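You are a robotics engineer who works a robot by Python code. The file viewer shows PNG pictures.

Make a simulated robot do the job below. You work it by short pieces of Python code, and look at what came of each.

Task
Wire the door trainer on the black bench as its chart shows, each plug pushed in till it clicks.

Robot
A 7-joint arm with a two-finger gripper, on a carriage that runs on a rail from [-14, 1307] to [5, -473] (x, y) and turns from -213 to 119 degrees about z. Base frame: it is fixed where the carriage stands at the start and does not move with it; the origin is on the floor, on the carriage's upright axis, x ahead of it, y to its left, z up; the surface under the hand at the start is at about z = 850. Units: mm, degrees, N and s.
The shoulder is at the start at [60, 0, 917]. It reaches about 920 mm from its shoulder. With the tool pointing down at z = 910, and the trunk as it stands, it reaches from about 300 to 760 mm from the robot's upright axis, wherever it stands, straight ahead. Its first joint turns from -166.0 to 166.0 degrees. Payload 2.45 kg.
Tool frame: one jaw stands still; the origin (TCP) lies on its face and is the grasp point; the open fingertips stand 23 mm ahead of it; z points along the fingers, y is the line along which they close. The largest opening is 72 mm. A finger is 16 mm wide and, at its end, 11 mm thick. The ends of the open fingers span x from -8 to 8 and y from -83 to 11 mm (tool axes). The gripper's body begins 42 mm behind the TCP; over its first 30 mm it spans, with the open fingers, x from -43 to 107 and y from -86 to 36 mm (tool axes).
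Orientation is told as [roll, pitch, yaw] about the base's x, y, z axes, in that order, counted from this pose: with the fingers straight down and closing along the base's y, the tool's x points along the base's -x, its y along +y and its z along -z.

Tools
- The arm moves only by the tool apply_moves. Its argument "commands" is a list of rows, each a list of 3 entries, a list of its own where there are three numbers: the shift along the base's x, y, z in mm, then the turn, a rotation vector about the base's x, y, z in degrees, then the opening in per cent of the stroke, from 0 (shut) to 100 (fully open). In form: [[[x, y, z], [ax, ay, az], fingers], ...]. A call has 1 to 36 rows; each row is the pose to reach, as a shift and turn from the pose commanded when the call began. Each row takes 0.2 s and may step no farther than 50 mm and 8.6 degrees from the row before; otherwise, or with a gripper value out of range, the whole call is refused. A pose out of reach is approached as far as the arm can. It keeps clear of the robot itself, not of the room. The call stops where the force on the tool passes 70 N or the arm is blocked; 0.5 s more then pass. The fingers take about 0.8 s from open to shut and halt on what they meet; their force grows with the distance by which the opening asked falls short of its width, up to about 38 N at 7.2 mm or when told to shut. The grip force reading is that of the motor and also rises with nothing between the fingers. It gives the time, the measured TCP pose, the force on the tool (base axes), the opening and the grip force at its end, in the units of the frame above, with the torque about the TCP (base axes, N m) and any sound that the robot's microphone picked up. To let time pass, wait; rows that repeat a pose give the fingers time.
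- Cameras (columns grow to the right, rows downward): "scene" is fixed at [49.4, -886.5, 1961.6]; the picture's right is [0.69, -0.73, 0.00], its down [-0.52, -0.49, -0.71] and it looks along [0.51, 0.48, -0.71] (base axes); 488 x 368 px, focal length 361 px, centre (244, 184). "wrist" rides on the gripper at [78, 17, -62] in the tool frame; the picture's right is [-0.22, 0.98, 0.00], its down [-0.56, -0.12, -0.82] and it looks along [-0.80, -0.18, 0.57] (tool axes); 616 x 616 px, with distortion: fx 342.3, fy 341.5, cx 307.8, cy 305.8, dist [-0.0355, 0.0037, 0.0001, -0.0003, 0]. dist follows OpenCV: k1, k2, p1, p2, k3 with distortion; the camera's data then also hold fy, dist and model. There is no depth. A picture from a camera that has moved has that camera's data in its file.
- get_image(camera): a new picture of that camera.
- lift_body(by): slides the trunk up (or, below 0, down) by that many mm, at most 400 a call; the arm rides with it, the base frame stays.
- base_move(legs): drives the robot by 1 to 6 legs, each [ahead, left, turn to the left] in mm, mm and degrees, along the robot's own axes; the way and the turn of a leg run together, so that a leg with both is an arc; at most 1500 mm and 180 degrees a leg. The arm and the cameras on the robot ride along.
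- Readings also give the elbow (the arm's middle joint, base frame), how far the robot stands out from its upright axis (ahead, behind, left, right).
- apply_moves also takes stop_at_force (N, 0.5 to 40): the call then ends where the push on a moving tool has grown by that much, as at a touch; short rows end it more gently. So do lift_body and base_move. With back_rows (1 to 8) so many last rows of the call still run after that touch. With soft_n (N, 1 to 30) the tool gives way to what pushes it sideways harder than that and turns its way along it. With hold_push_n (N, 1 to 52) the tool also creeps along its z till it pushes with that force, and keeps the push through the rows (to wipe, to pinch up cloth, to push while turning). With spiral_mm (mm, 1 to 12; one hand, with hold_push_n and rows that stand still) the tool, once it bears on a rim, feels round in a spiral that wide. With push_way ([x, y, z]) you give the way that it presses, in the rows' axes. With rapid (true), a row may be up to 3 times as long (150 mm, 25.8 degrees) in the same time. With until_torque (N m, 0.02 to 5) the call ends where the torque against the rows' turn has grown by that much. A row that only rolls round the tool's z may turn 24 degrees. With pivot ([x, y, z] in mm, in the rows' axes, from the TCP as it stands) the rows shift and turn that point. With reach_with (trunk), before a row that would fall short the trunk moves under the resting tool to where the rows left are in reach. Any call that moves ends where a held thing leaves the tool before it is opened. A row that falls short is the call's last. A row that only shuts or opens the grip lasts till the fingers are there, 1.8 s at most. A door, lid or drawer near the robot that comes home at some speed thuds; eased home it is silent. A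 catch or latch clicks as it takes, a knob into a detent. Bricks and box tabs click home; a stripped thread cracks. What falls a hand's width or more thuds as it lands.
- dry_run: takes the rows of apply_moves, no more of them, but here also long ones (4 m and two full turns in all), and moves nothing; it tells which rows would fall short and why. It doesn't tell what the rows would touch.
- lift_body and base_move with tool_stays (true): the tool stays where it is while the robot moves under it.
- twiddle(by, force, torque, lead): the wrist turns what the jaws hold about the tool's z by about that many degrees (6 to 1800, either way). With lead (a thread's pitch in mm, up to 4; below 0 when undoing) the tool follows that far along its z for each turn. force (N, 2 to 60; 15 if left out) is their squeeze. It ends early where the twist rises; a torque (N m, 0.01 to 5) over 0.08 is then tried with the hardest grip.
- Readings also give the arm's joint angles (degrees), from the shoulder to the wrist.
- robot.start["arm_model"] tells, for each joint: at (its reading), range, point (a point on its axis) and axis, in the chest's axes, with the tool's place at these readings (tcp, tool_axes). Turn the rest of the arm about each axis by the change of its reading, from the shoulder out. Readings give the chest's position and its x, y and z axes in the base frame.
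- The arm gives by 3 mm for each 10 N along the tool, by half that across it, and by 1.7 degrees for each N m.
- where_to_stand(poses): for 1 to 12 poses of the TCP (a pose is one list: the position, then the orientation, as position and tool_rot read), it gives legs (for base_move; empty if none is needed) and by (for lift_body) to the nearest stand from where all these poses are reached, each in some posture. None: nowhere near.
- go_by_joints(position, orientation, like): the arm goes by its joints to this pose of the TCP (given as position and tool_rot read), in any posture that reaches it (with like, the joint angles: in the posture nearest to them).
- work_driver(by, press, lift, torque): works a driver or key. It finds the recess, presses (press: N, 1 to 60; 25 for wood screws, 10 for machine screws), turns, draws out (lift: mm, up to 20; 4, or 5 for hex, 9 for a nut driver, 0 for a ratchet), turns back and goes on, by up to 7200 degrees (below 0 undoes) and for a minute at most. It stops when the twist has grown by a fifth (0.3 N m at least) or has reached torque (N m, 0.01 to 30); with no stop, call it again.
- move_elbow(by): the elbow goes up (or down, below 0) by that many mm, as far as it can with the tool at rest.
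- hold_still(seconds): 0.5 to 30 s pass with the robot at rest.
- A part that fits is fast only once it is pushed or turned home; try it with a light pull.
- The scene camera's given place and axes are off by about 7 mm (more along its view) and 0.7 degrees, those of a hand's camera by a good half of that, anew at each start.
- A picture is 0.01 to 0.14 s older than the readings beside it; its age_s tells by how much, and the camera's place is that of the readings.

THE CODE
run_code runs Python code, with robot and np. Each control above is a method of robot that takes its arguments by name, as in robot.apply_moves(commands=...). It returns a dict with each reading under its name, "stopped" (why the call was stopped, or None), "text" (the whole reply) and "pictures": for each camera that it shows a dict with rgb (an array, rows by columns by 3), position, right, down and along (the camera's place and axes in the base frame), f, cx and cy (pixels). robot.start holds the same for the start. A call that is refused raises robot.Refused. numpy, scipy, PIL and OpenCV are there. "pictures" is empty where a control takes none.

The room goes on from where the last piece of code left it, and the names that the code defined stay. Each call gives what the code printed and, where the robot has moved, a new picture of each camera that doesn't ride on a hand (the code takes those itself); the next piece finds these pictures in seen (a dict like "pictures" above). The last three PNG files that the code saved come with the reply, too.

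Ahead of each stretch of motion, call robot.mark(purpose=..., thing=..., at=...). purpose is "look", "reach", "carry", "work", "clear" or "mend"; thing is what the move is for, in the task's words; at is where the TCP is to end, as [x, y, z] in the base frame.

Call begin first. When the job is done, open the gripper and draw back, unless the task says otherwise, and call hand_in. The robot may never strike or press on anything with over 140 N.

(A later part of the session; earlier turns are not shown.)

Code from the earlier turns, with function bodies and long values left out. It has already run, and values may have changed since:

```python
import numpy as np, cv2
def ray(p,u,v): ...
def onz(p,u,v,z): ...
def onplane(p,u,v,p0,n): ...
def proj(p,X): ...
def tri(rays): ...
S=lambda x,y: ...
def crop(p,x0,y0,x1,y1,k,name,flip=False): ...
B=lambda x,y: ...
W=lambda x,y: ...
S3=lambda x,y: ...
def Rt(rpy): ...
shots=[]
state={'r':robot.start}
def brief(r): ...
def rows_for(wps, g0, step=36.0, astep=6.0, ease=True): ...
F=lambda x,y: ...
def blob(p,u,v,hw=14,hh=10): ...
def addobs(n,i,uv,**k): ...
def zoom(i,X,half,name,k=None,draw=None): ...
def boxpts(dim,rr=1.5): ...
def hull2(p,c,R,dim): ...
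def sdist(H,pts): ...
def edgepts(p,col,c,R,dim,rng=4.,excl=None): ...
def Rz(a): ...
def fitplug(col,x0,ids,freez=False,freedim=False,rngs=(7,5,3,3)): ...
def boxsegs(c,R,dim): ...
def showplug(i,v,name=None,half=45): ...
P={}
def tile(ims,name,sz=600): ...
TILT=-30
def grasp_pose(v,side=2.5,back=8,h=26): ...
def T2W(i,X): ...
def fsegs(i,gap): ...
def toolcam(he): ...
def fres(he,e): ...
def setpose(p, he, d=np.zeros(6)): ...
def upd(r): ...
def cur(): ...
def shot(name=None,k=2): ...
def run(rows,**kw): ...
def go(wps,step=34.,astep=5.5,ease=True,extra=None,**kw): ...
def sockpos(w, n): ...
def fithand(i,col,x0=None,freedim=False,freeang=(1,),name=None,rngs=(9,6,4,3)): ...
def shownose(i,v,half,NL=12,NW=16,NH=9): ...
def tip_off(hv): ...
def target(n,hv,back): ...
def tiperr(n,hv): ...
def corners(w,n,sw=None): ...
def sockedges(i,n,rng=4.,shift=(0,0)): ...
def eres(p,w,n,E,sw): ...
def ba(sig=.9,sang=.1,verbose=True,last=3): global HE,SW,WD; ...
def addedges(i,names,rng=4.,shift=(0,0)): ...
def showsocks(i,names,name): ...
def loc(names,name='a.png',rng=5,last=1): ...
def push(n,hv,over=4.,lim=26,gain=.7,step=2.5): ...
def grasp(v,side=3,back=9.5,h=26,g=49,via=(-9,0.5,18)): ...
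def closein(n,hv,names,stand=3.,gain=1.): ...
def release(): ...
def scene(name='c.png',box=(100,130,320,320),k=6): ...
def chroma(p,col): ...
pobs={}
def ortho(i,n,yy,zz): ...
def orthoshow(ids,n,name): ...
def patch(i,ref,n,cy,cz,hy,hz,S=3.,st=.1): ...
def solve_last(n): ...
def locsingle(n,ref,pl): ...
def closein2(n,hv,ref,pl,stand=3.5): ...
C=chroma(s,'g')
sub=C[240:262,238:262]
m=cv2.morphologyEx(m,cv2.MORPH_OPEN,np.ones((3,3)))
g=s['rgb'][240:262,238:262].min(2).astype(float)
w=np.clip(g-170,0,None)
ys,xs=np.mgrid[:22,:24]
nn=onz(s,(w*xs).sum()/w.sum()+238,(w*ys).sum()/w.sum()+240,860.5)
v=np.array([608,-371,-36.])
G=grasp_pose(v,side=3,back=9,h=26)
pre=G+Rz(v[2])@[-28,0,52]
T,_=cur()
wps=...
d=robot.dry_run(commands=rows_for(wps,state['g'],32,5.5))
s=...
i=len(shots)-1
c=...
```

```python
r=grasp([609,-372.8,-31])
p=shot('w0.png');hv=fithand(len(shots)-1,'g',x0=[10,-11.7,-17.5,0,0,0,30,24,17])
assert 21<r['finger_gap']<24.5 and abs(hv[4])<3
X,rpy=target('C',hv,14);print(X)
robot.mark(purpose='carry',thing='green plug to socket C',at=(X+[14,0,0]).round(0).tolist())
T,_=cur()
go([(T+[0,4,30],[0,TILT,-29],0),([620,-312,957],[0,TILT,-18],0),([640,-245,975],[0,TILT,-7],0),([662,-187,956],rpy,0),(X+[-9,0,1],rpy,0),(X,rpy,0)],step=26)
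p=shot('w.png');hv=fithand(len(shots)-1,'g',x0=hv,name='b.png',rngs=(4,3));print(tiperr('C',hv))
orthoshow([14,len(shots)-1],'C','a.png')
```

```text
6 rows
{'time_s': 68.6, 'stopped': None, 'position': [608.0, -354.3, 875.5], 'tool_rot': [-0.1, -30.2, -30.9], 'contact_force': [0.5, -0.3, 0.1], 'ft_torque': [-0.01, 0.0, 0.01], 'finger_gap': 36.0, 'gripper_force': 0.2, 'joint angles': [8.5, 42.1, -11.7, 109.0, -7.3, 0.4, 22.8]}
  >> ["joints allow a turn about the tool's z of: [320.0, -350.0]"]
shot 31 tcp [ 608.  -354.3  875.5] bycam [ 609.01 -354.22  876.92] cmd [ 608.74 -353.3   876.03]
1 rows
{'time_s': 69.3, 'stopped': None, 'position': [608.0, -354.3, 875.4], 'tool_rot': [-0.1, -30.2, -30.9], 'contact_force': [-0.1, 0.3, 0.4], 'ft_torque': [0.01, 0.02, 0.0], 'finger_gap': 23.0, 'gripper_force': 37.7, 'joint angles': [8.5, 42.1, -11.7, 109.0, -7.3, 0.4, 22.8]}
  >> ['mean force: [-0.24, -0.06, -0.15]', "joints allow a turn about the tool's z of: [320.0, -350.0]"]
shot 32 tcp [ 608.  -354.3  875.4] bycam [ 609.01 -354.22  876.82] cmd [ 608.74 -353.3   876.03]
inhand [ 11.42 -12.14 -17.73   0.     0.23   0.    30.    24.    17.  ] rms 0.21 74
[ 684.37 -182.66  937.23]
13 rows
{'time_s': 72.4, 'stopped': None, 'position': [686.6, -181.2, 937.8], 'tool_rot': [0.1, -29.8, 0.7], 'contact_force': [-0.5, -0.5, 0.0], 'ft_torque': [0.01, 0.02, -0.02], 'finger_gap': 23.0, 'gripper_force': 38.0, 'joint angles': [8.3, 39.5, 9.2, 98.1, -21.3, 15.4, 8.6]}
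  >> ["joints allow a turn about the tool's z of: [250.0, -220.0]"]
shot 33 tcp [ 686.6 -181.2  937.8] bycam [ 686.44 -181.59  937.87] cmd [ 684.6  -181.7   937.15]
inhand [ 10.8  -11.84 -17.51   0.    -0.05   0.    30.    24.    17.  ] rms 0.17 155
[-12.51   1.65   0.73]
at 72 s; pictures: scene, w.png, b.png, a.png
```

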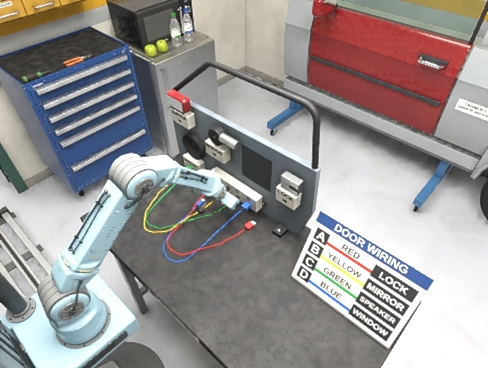

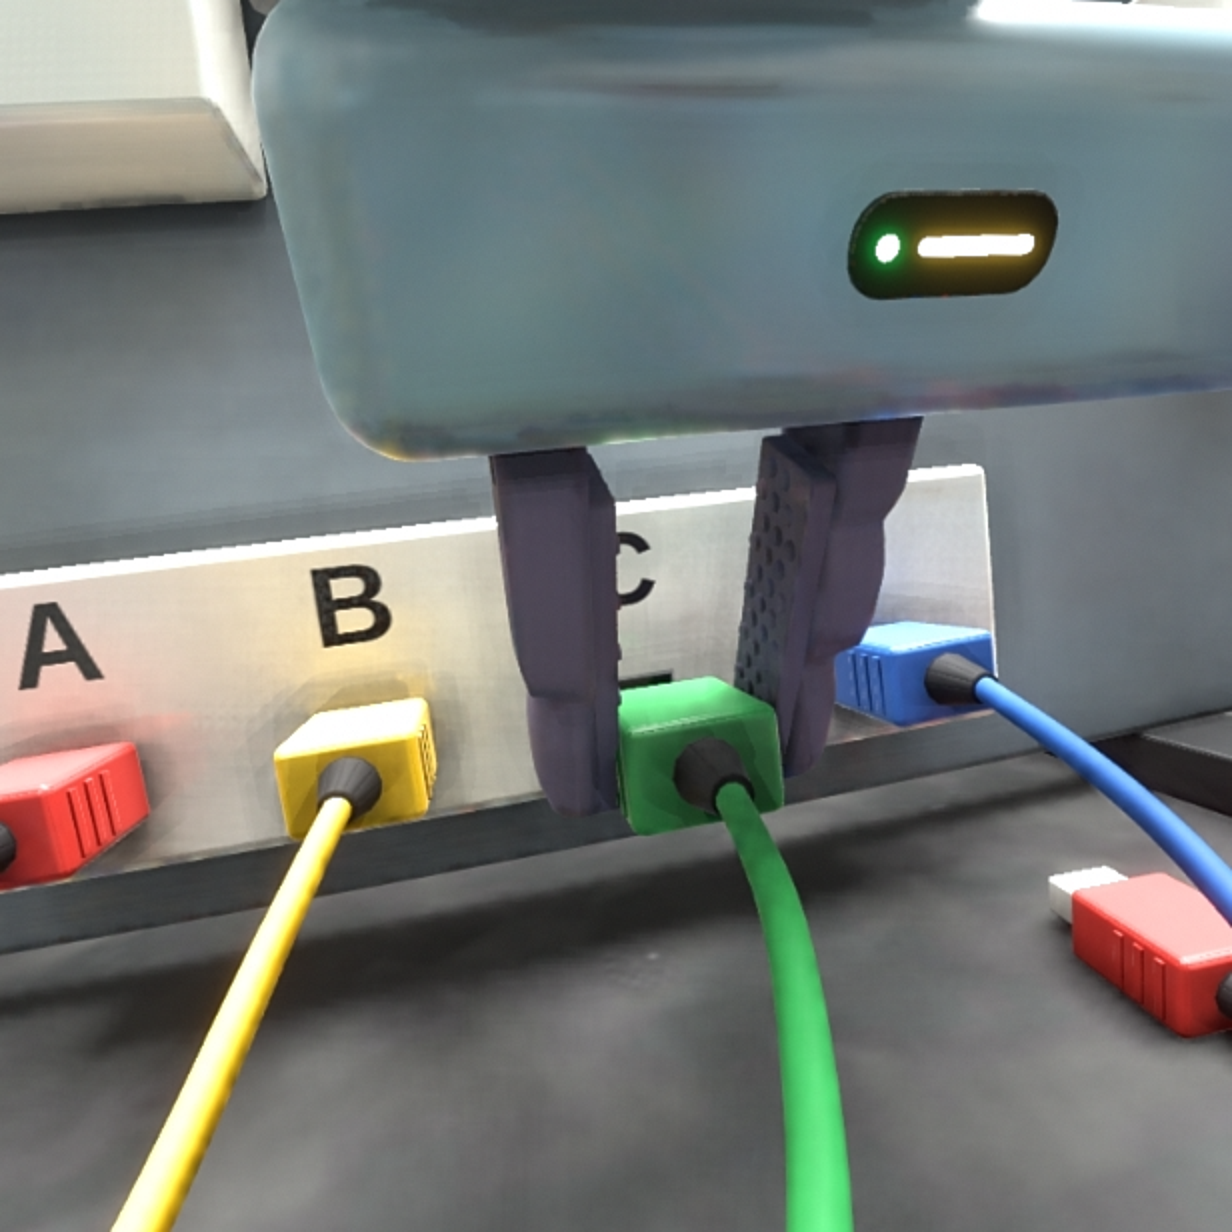

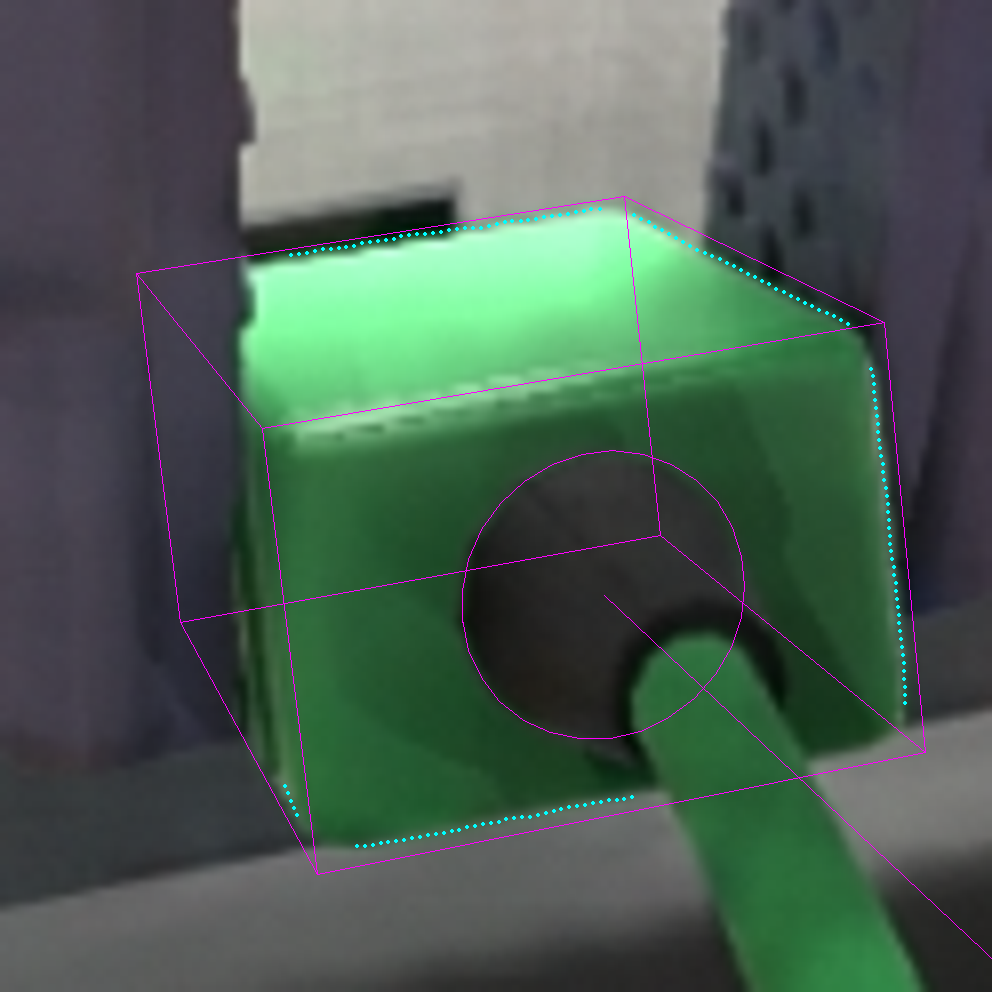

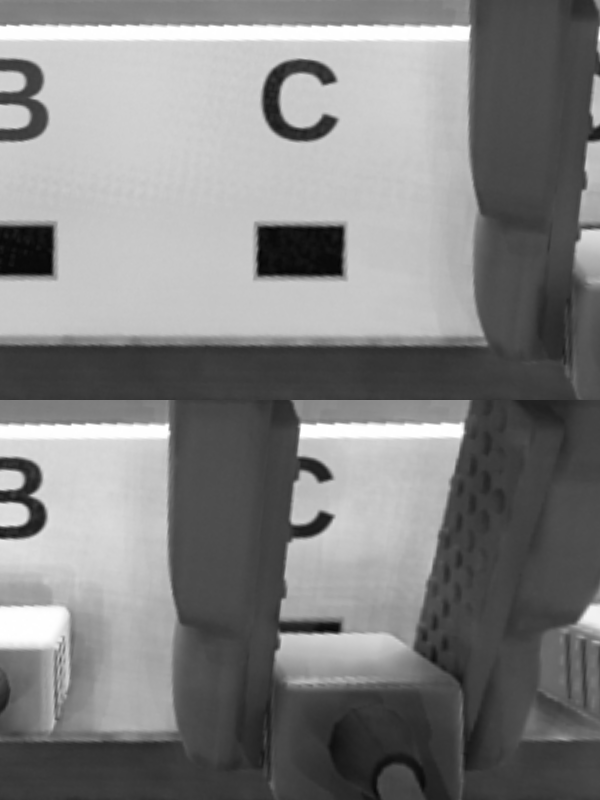

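```python
PLC=[(56,30,7,10),(-5.5,30,4.5,10)]
locsingle('C',14,PLC);print(tiperr('C',hv))
robot.mark(purpose='work',thing='green plug into socket C',at=[711,-182,937])
e=closein2('C',hv,14,PLC)
if np.abs(e[1:]).max()<1.5 and len(pobs[len(shots)-1,'C'])>=2:
    r=push('C',hv,gain=.85);shot('w.png');locsingle('C',14,PLC);print(tiperr('C',hv))
s=scene(box=(110,140,330,330))
```

```text
C (56, 30) shift 0.3 0.4 ncc 0.993
C (-5.5, 30) shift 0.8 0.6 ncc 0.993
d [-0.85 -0.51 -0.46  0.03  0.   -0.01] cost 1.21 T [ 685.67 -181.9   937.38]
[-13.36   1.16   0.26]
3 rows
{'time_s': 73.2, 'stopped': None, 'position': [696.4, -184.6, 937.6], 'tool_rot': [0.1, -29.8, 0.6], 'contact_force': [-0.1, -0.1, -0.5], 'ft_torque': [-0.01, 0.01, -0.01], 'finger_gap': 23.0, 'gripper_force': 37.6, 'joint angles': [8.8, 40.6, 9.7, 95.8, -21.6, 16.9, 7.6]}
  >> ["joints allow a turn about the tool's z of: [250.0, -210.0]"]
shot 34 tcp [ 696.4 -184.6  937.6] bycam [ 694.58 -183.63  938.35] cmd [ 694.47 -182.75  936.89]
C (56, 30) shift 0.2 0.2 ncc 0.996
C (-5.5, 30) shift 0.2 0.3 ncc 0.995
d [-0.   -0.19 -0.25  0.02  0.   -0.  ] cost 0.14 T [ 695.49 -184.3   937.73]
tip [-3.62 -1.44  0.56]
8 rows
{'time_s': 75.2, 'stopped': None, 'position': [711.2, -184.4, 937.6], 'tool_rot': [0.0, -29.6, 0.4], 'contact_force': [-8.6, -0.9, 0.5], 'ft_torque': [-0.03, 0.12, -0.13], 'finger_gap': 23.0, 'gripper_force': 38.0, 'joint angles': [8.3, 42.6, 9.9, 91.6, -21.9, 20.0, 6.5]}
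  >> ["joints allow a turn about the tool's z of: [240.0, -210.0]", 'heard: snap']
shot 35 tcp [ 711.2 -184.4  937.6] bycam [ 711.93 -181.25  937.54] cmd [ 714.08 -181.31  936.41]
C (56, 30) shift -0.2 0.1 ncc 0.99
C (-5.5, 30) shift -0.1 0.3 ncc 0.993
d [-0.17  0.16 -0.19  0.04  0.   -0.  ] cost 0.44 T [ 711.39 -182.66  937.38]
[12.17 -0.18  0.07]
at 75 s; pictures: scene, w.png, c.png
```

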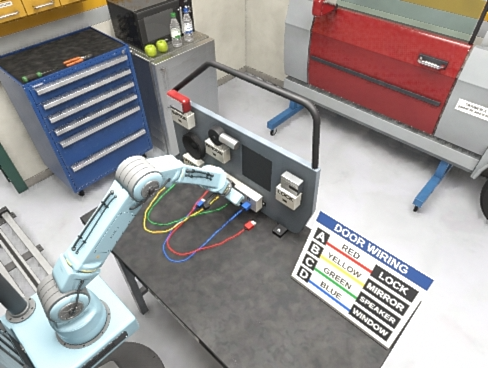

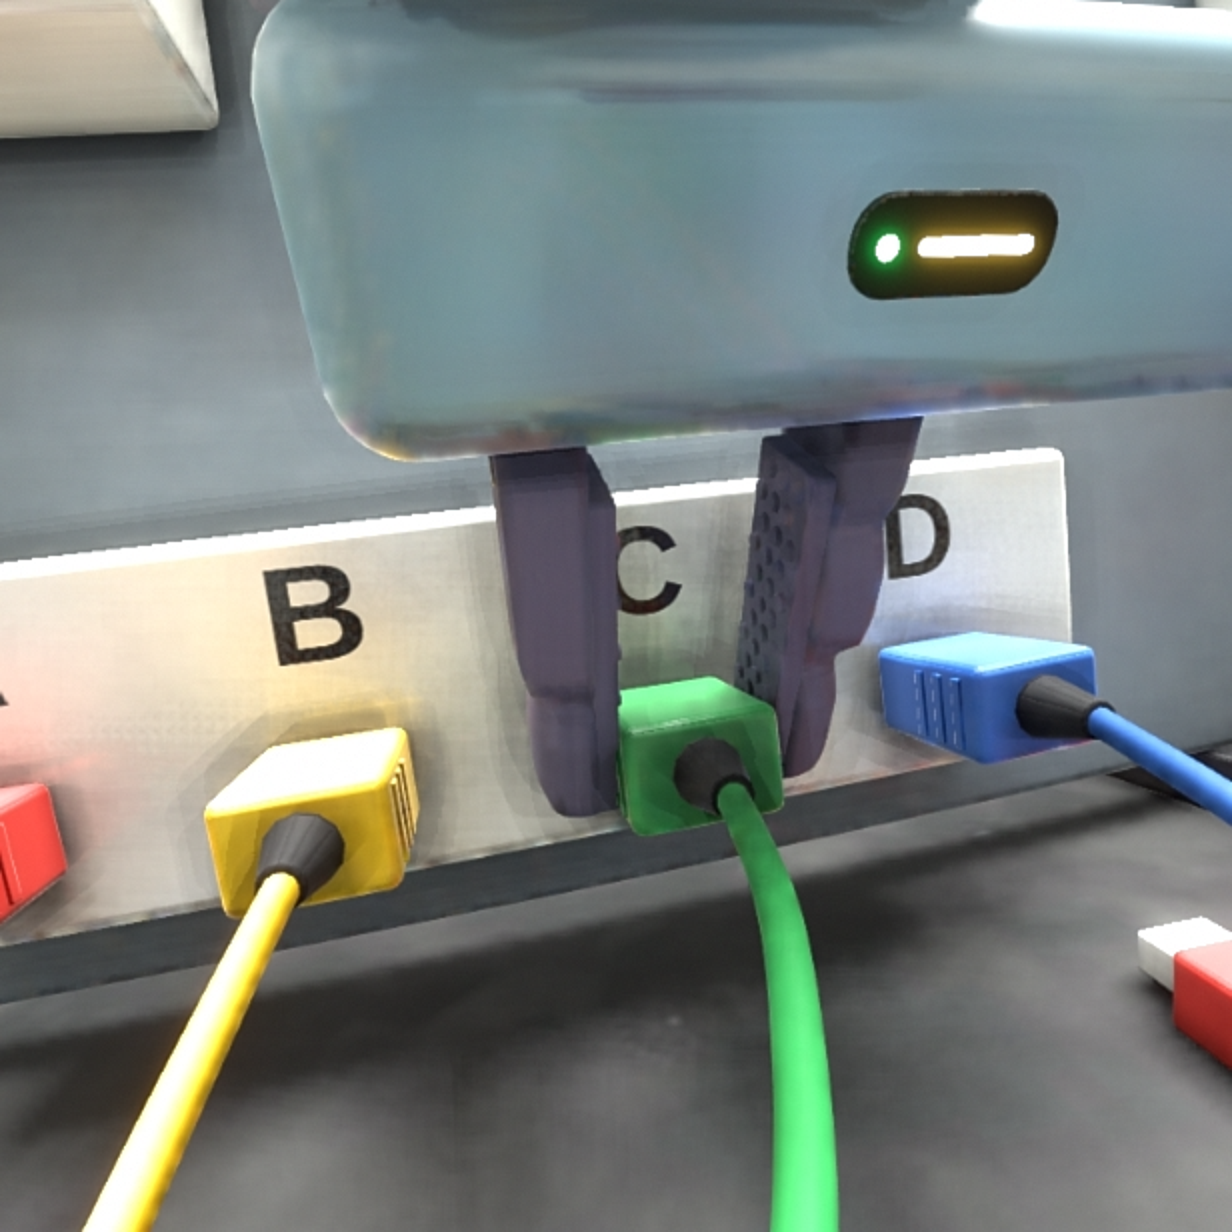

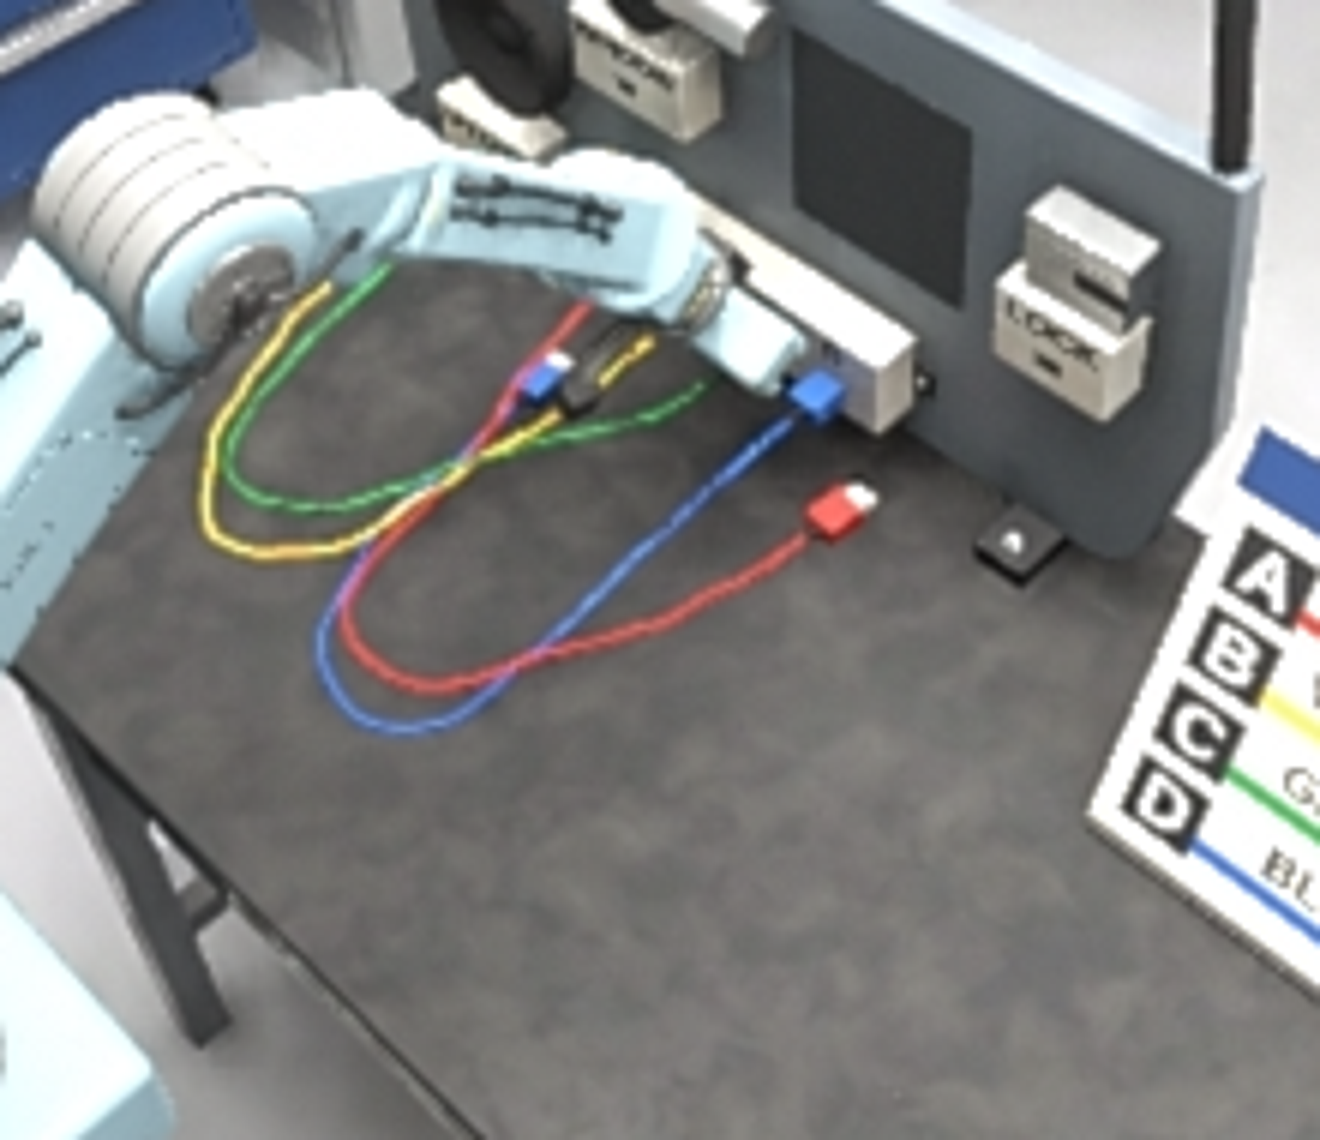

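```python
robot.mark(purpose='clear',thing='green plug in socket C',at=[680,-181,968])
release()
v=np.array([696,-294,-3.]);G=grasp_pose(v,side=3,back=9,h=26);pre=G+Rz(v[2])@[-32,-5,50];print(G,pre)
T,_=cur()
robot.mark(purpose='reach',thing='red plug',at=G.round(0).tolist())
go([(T+[-18,0,24],[0,TILT,.5],47),(T+[-44,-28,36],[0,TILT,-1],48),([652,-272,964],[0,TILT,-2],50),(pre,[0,TILT,v[2]],52)],step=24)
p=shot('w.png');i=len(shots)-1
fitplug('r',v,[i],freez=True);P['r2']=fitplug('r',v,[i]);showplug(i,P['r2'],'a.png',half=60)
s=scene(box=(110,140,330,330))
```

```text
2 rows
{'time_s': 75.8, 'stopped': None, 'position': [711.0, -181.9, 936.1], 'tool_rot': [0.1, -30.3, 0.3], 'contact_force': [-0.6, 0.1, -0.7], 'ft_torque': [-0.04, -0.01, -0.02], 'finger_gap': 33.6, 'gripper_force': 0.0, 'joint angles': [7.8, 42.3, 9.3, 92.5, -21.7, 18.3, 7.5]}
  >> ["joints allow a turn about the tool's z of: [250.0, -210.0]"]
[ 687.8  -278.55  875.6 ] [ 655.58 -281.87  925.6 ]
10 rows
{'time_s': 78.4, 'stopped': None, 'position': [654.6, -280.2, 925.6], 'tool_rot': [0.0, -30.0, -3.0], 'contact_force': [0.0, -0.2, -1.0], 'ft_torque': [-0.01, 0.01, -0.01], 'finger_gap': 37.3, 'gripper_force': 0.1, 'joint angles': [21.3, 39.0, 12.7, 102.6, -19.0, 11.4, 1.7]}
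  >> ["joints allow a turn about the tool's z of: [260.0, -210.0]"]
shot 36 tcp [ 654.6 -280.2  925.6] bycam [ 655.16 -280.31  924.76] cmd [ 655.16 -279.78  925.91]
r [ 695.09 -293.59   -5.    849.82   30.     24.     17.  ] rms 0.79 [192]
r [ 695.39 -293.67   -4.88  849.6    30.     24.     17.  ] rms 0.77 [191]
at 78 s; pictures: scene, w.png, a.png, c.png
```

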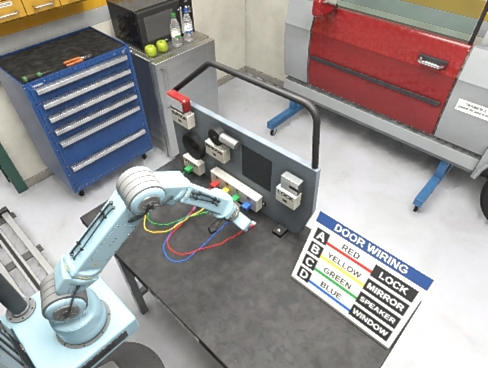

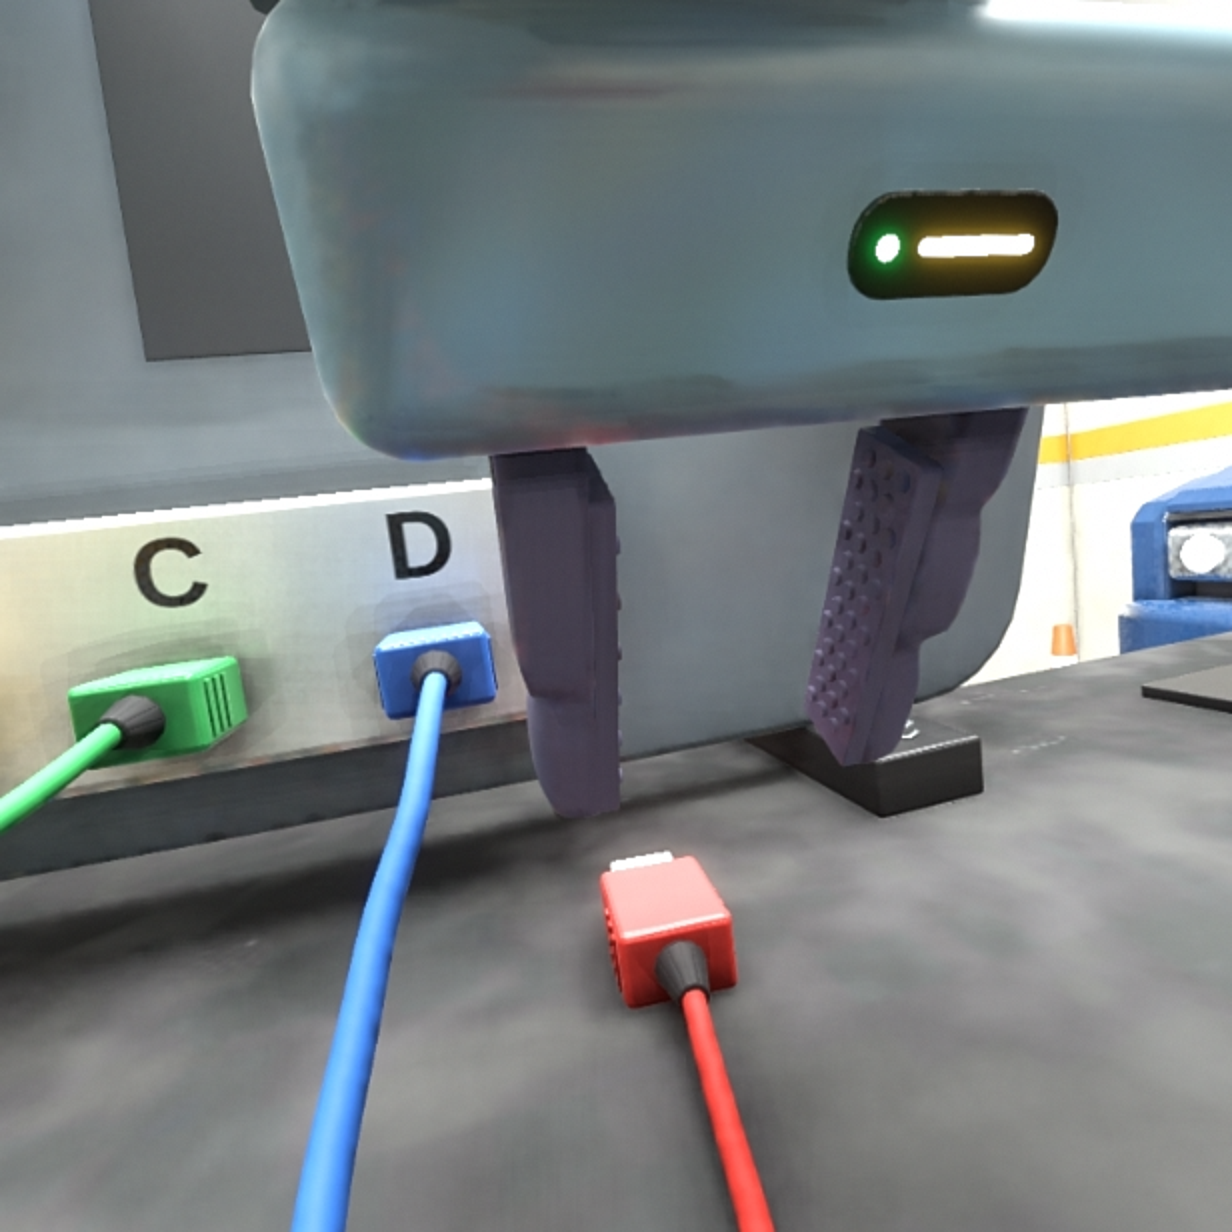

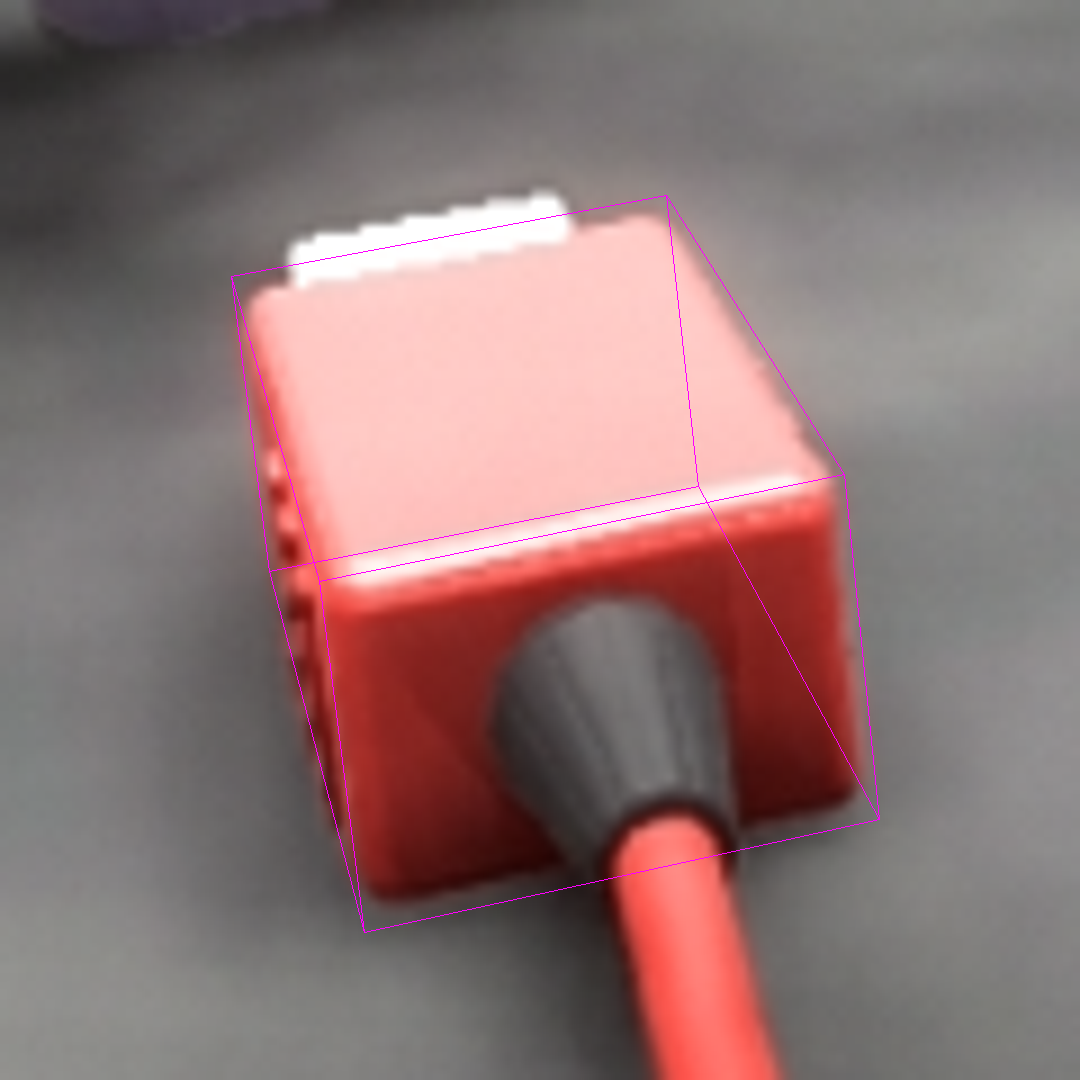

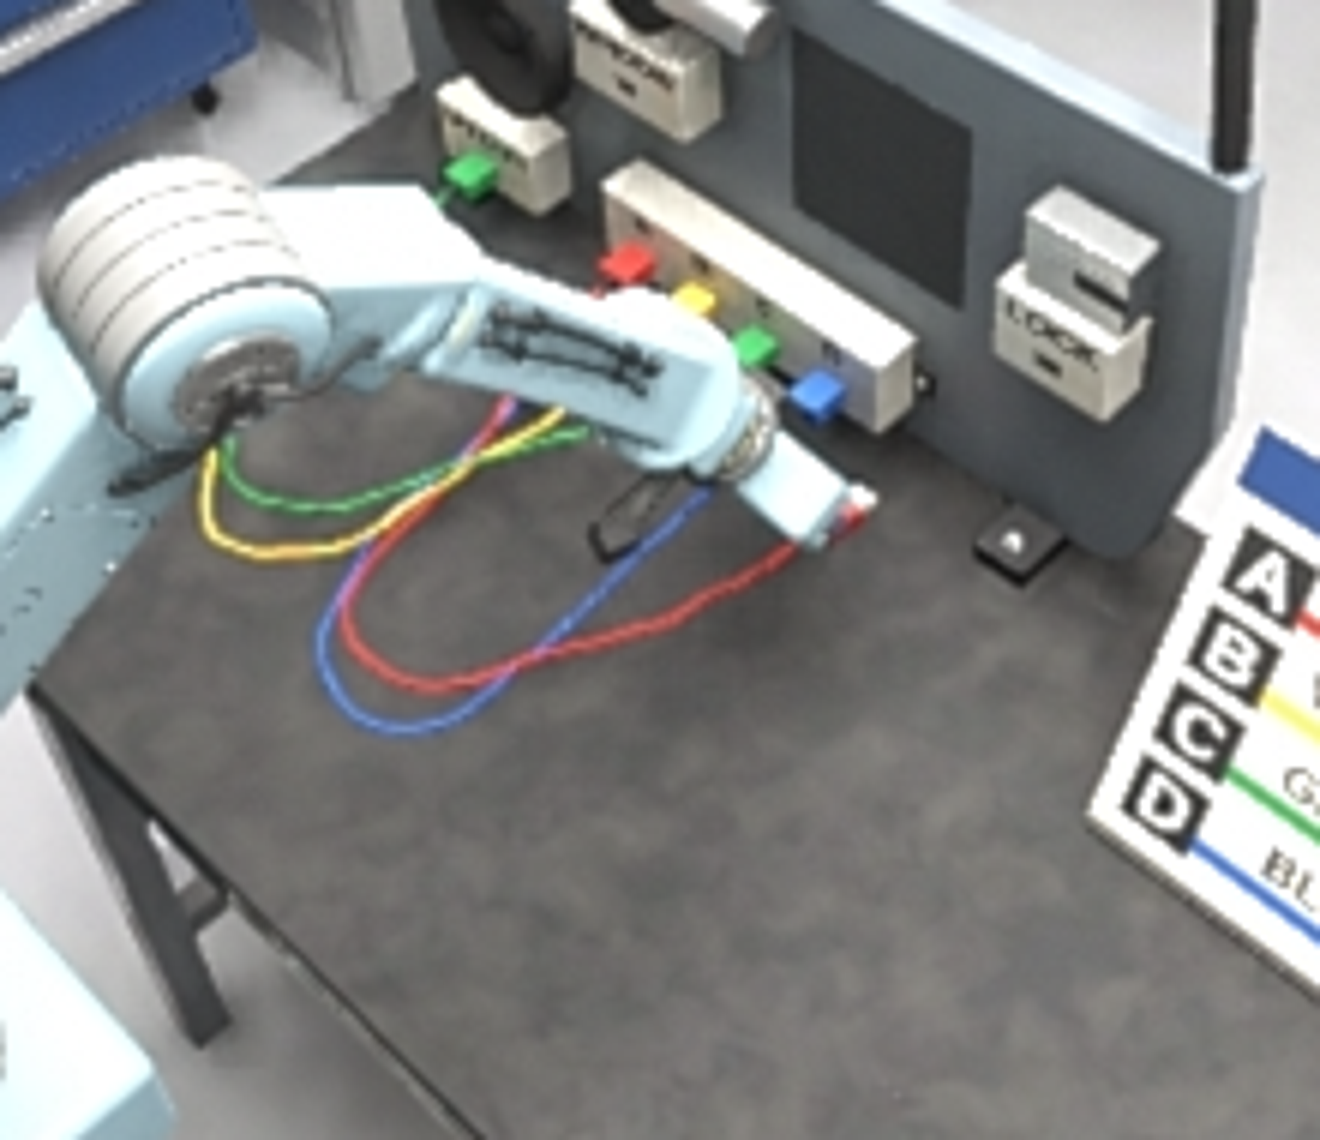

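```python
r=grasp([695.3,-293.6,-4.5],side=2.5,via=(-10,0,18))
p=shot('w0.png');hv=fithand(len(shots)-1,'r',x0=[10,-11.7,-17.5,0,0,0,30,24,17])
assert 21<r['finger_gap']<24.5 and abs(hv[4])<3
X,rpy=target('LOCK',hv,30);print(X)
robot.mark(purpose='carry',thing='red plug to socket LOCK',at=(X+[30,0,0]).round(0).tolist())
T,_=cur()
go([(T+[-8,-8,22],[0,TILT,-4],0),([660,-335,975],[0,TILT,-2],0),(X+[0,14,-12],rpy,0)],step=28)
p=shot('w.png');hv=fithand(len(shots)-1,'r',x0=hv,name='b.png',rngs=(4,3));print(tiperr('LOCK',hv))
s=scene(box=(110,140,330,330))
```

```text
6 rows
{'time_s': 80.0, 'stopped': None, 'position': [687.5, -278.2, 874.9], 'tool_rot': [0.0, -29.8, -4.4], 'contact_force': [-0.2, 0.4, 0.0], 'ft_torque': [0.0, -0.01, 0.04], 'finger_gap': 35.8, 'gripper_force': 0.1, 'joint angles': [17.2, 46.7, 8.9, 96.4, -18.2, 9.2, 4.2]}
  >> ["joints allow a turn about the tool's z of: [260.0, -220.0]"]
shot 37 tcp [ 687.5 -278.2  874.9] bycam [ 687.98 -278.87  875.99] cmd [ 687.25 -277.92  876.33]
1 rows
{'time_s': 80.8, 'stopped': None, 'position': [687.4, -278.3, 875.1], 'tool_rot': [-0.1, -29.8, -4.4], 'contact_force': [-0.3, 0.1, 0.5], 'ft_torque': [-0.02, 0.03, 0.01], 'finger_gap': 22.9, 'gripper_force': 38.3, 'joint angles': [17.3, 46.7, 8.9, 96.4, -18.2, 9.2, 4.1]}
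  >> ['mean force: [-0.05, -0.12, 0.48]', "joints allow a turn about the tool's z of: [260.0, -220.0]"]
shot 38 tcp [ 687.4 -278.3  875.1] bycam [ 687.87 -278.92  876.21] cmd [ 687.25 -277.92  876.33]
inhand [ 10.29 -11.68 -18.05   0.    -3.16   0.    30.    24.    17.  ] rms 0.29 153
Traceback (most recent call last):
  File "code46", line 4, in <module>
    assert 21<r['finger_gap']<24.5 and abs(hv[4])<3
           ^^^^^^^^^^^^^^^^^^^^^^^^^^^^^^^^^^^^^^^^
AssertionError
at 81 s; pictures: scene, w0.png
```

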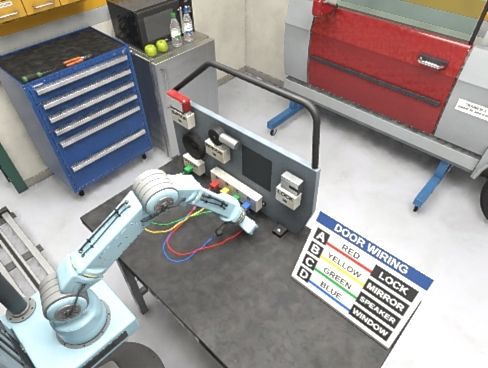

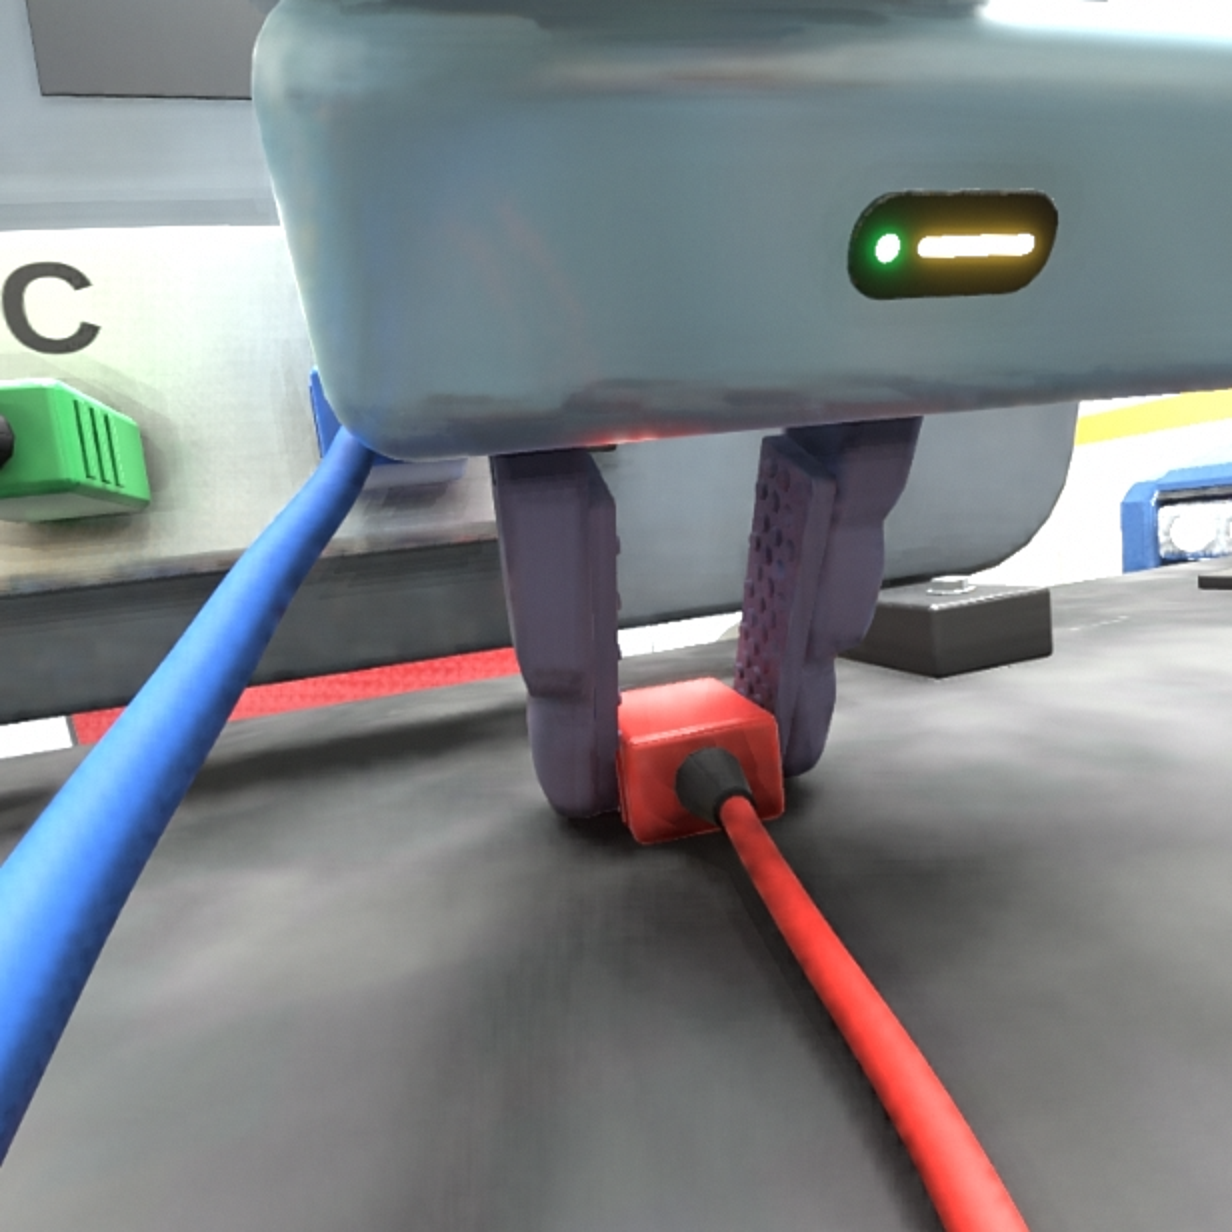

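```python
hv=fithand(len(shots)-1,'r',x0=hv,rngs=(3,3),name='a.png')
X,rpy=target('LOCK',hv,30);print(X,rpy)
robot.mark(purpose='carry',thing='red plug to socket LOCK',at=(X+[30,0,0]).round(0).tolist())
T,_=cur()
go([(T+[-6,-15,14],[0,TILT,-4],0),([660,-345,970],[0,TILT,-2],0),(X+[0,14,-12],rpy,0)],step=28)
p=shot('w.png');hv=fithand(len(shots)-1,'r',x0=hv,name='b.png',rngs=(4,3));print(tiperr('LOCK',hv))
```

```text
inhand [ 10.31 -11.69 -18.05   0.    -3.17   0.    30.    24.    17.  ] rms 0.28 152
[ 672.48 -404.99 1077.9 ] [0, np.float64(-28.415756736432122), np.float64(0.6367922484132297)]
11 rows
{'time_s': 83.4, 'stopped': None, 'position': [673.7, -393.1, 1065.9], 'tool_rot': [0.0, -28.7, 0.6], 'contact_force': [0.7, 0.6, -0.5], 'ft_torque': [0.0, 0.02, -0.02], 'finger_gap': 22.9, 'gripper_force': 37.2, 'joint angles': [41.1, 37.5, 29.5, 80.3, -23.0, 45.3, -26.8]}
  >> ["joints allow a turn about the tool's z of: [270.0, -170.0]"]
shot 39 tcp [ 673.7 -393.1 1065.9] bycam [ 673.08 -390.32 1064.6 ] cmd [ 672.1  -390.3  1066.57]
inhand [ 10.55 -11.75 -18.23   0.    -2.72   0.    30.    24.    17.  ] rms 0.22 153
[-28.62  13.21 -12.76]
at 83 s; pictures: scene, a.png, w.png, b.png
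```

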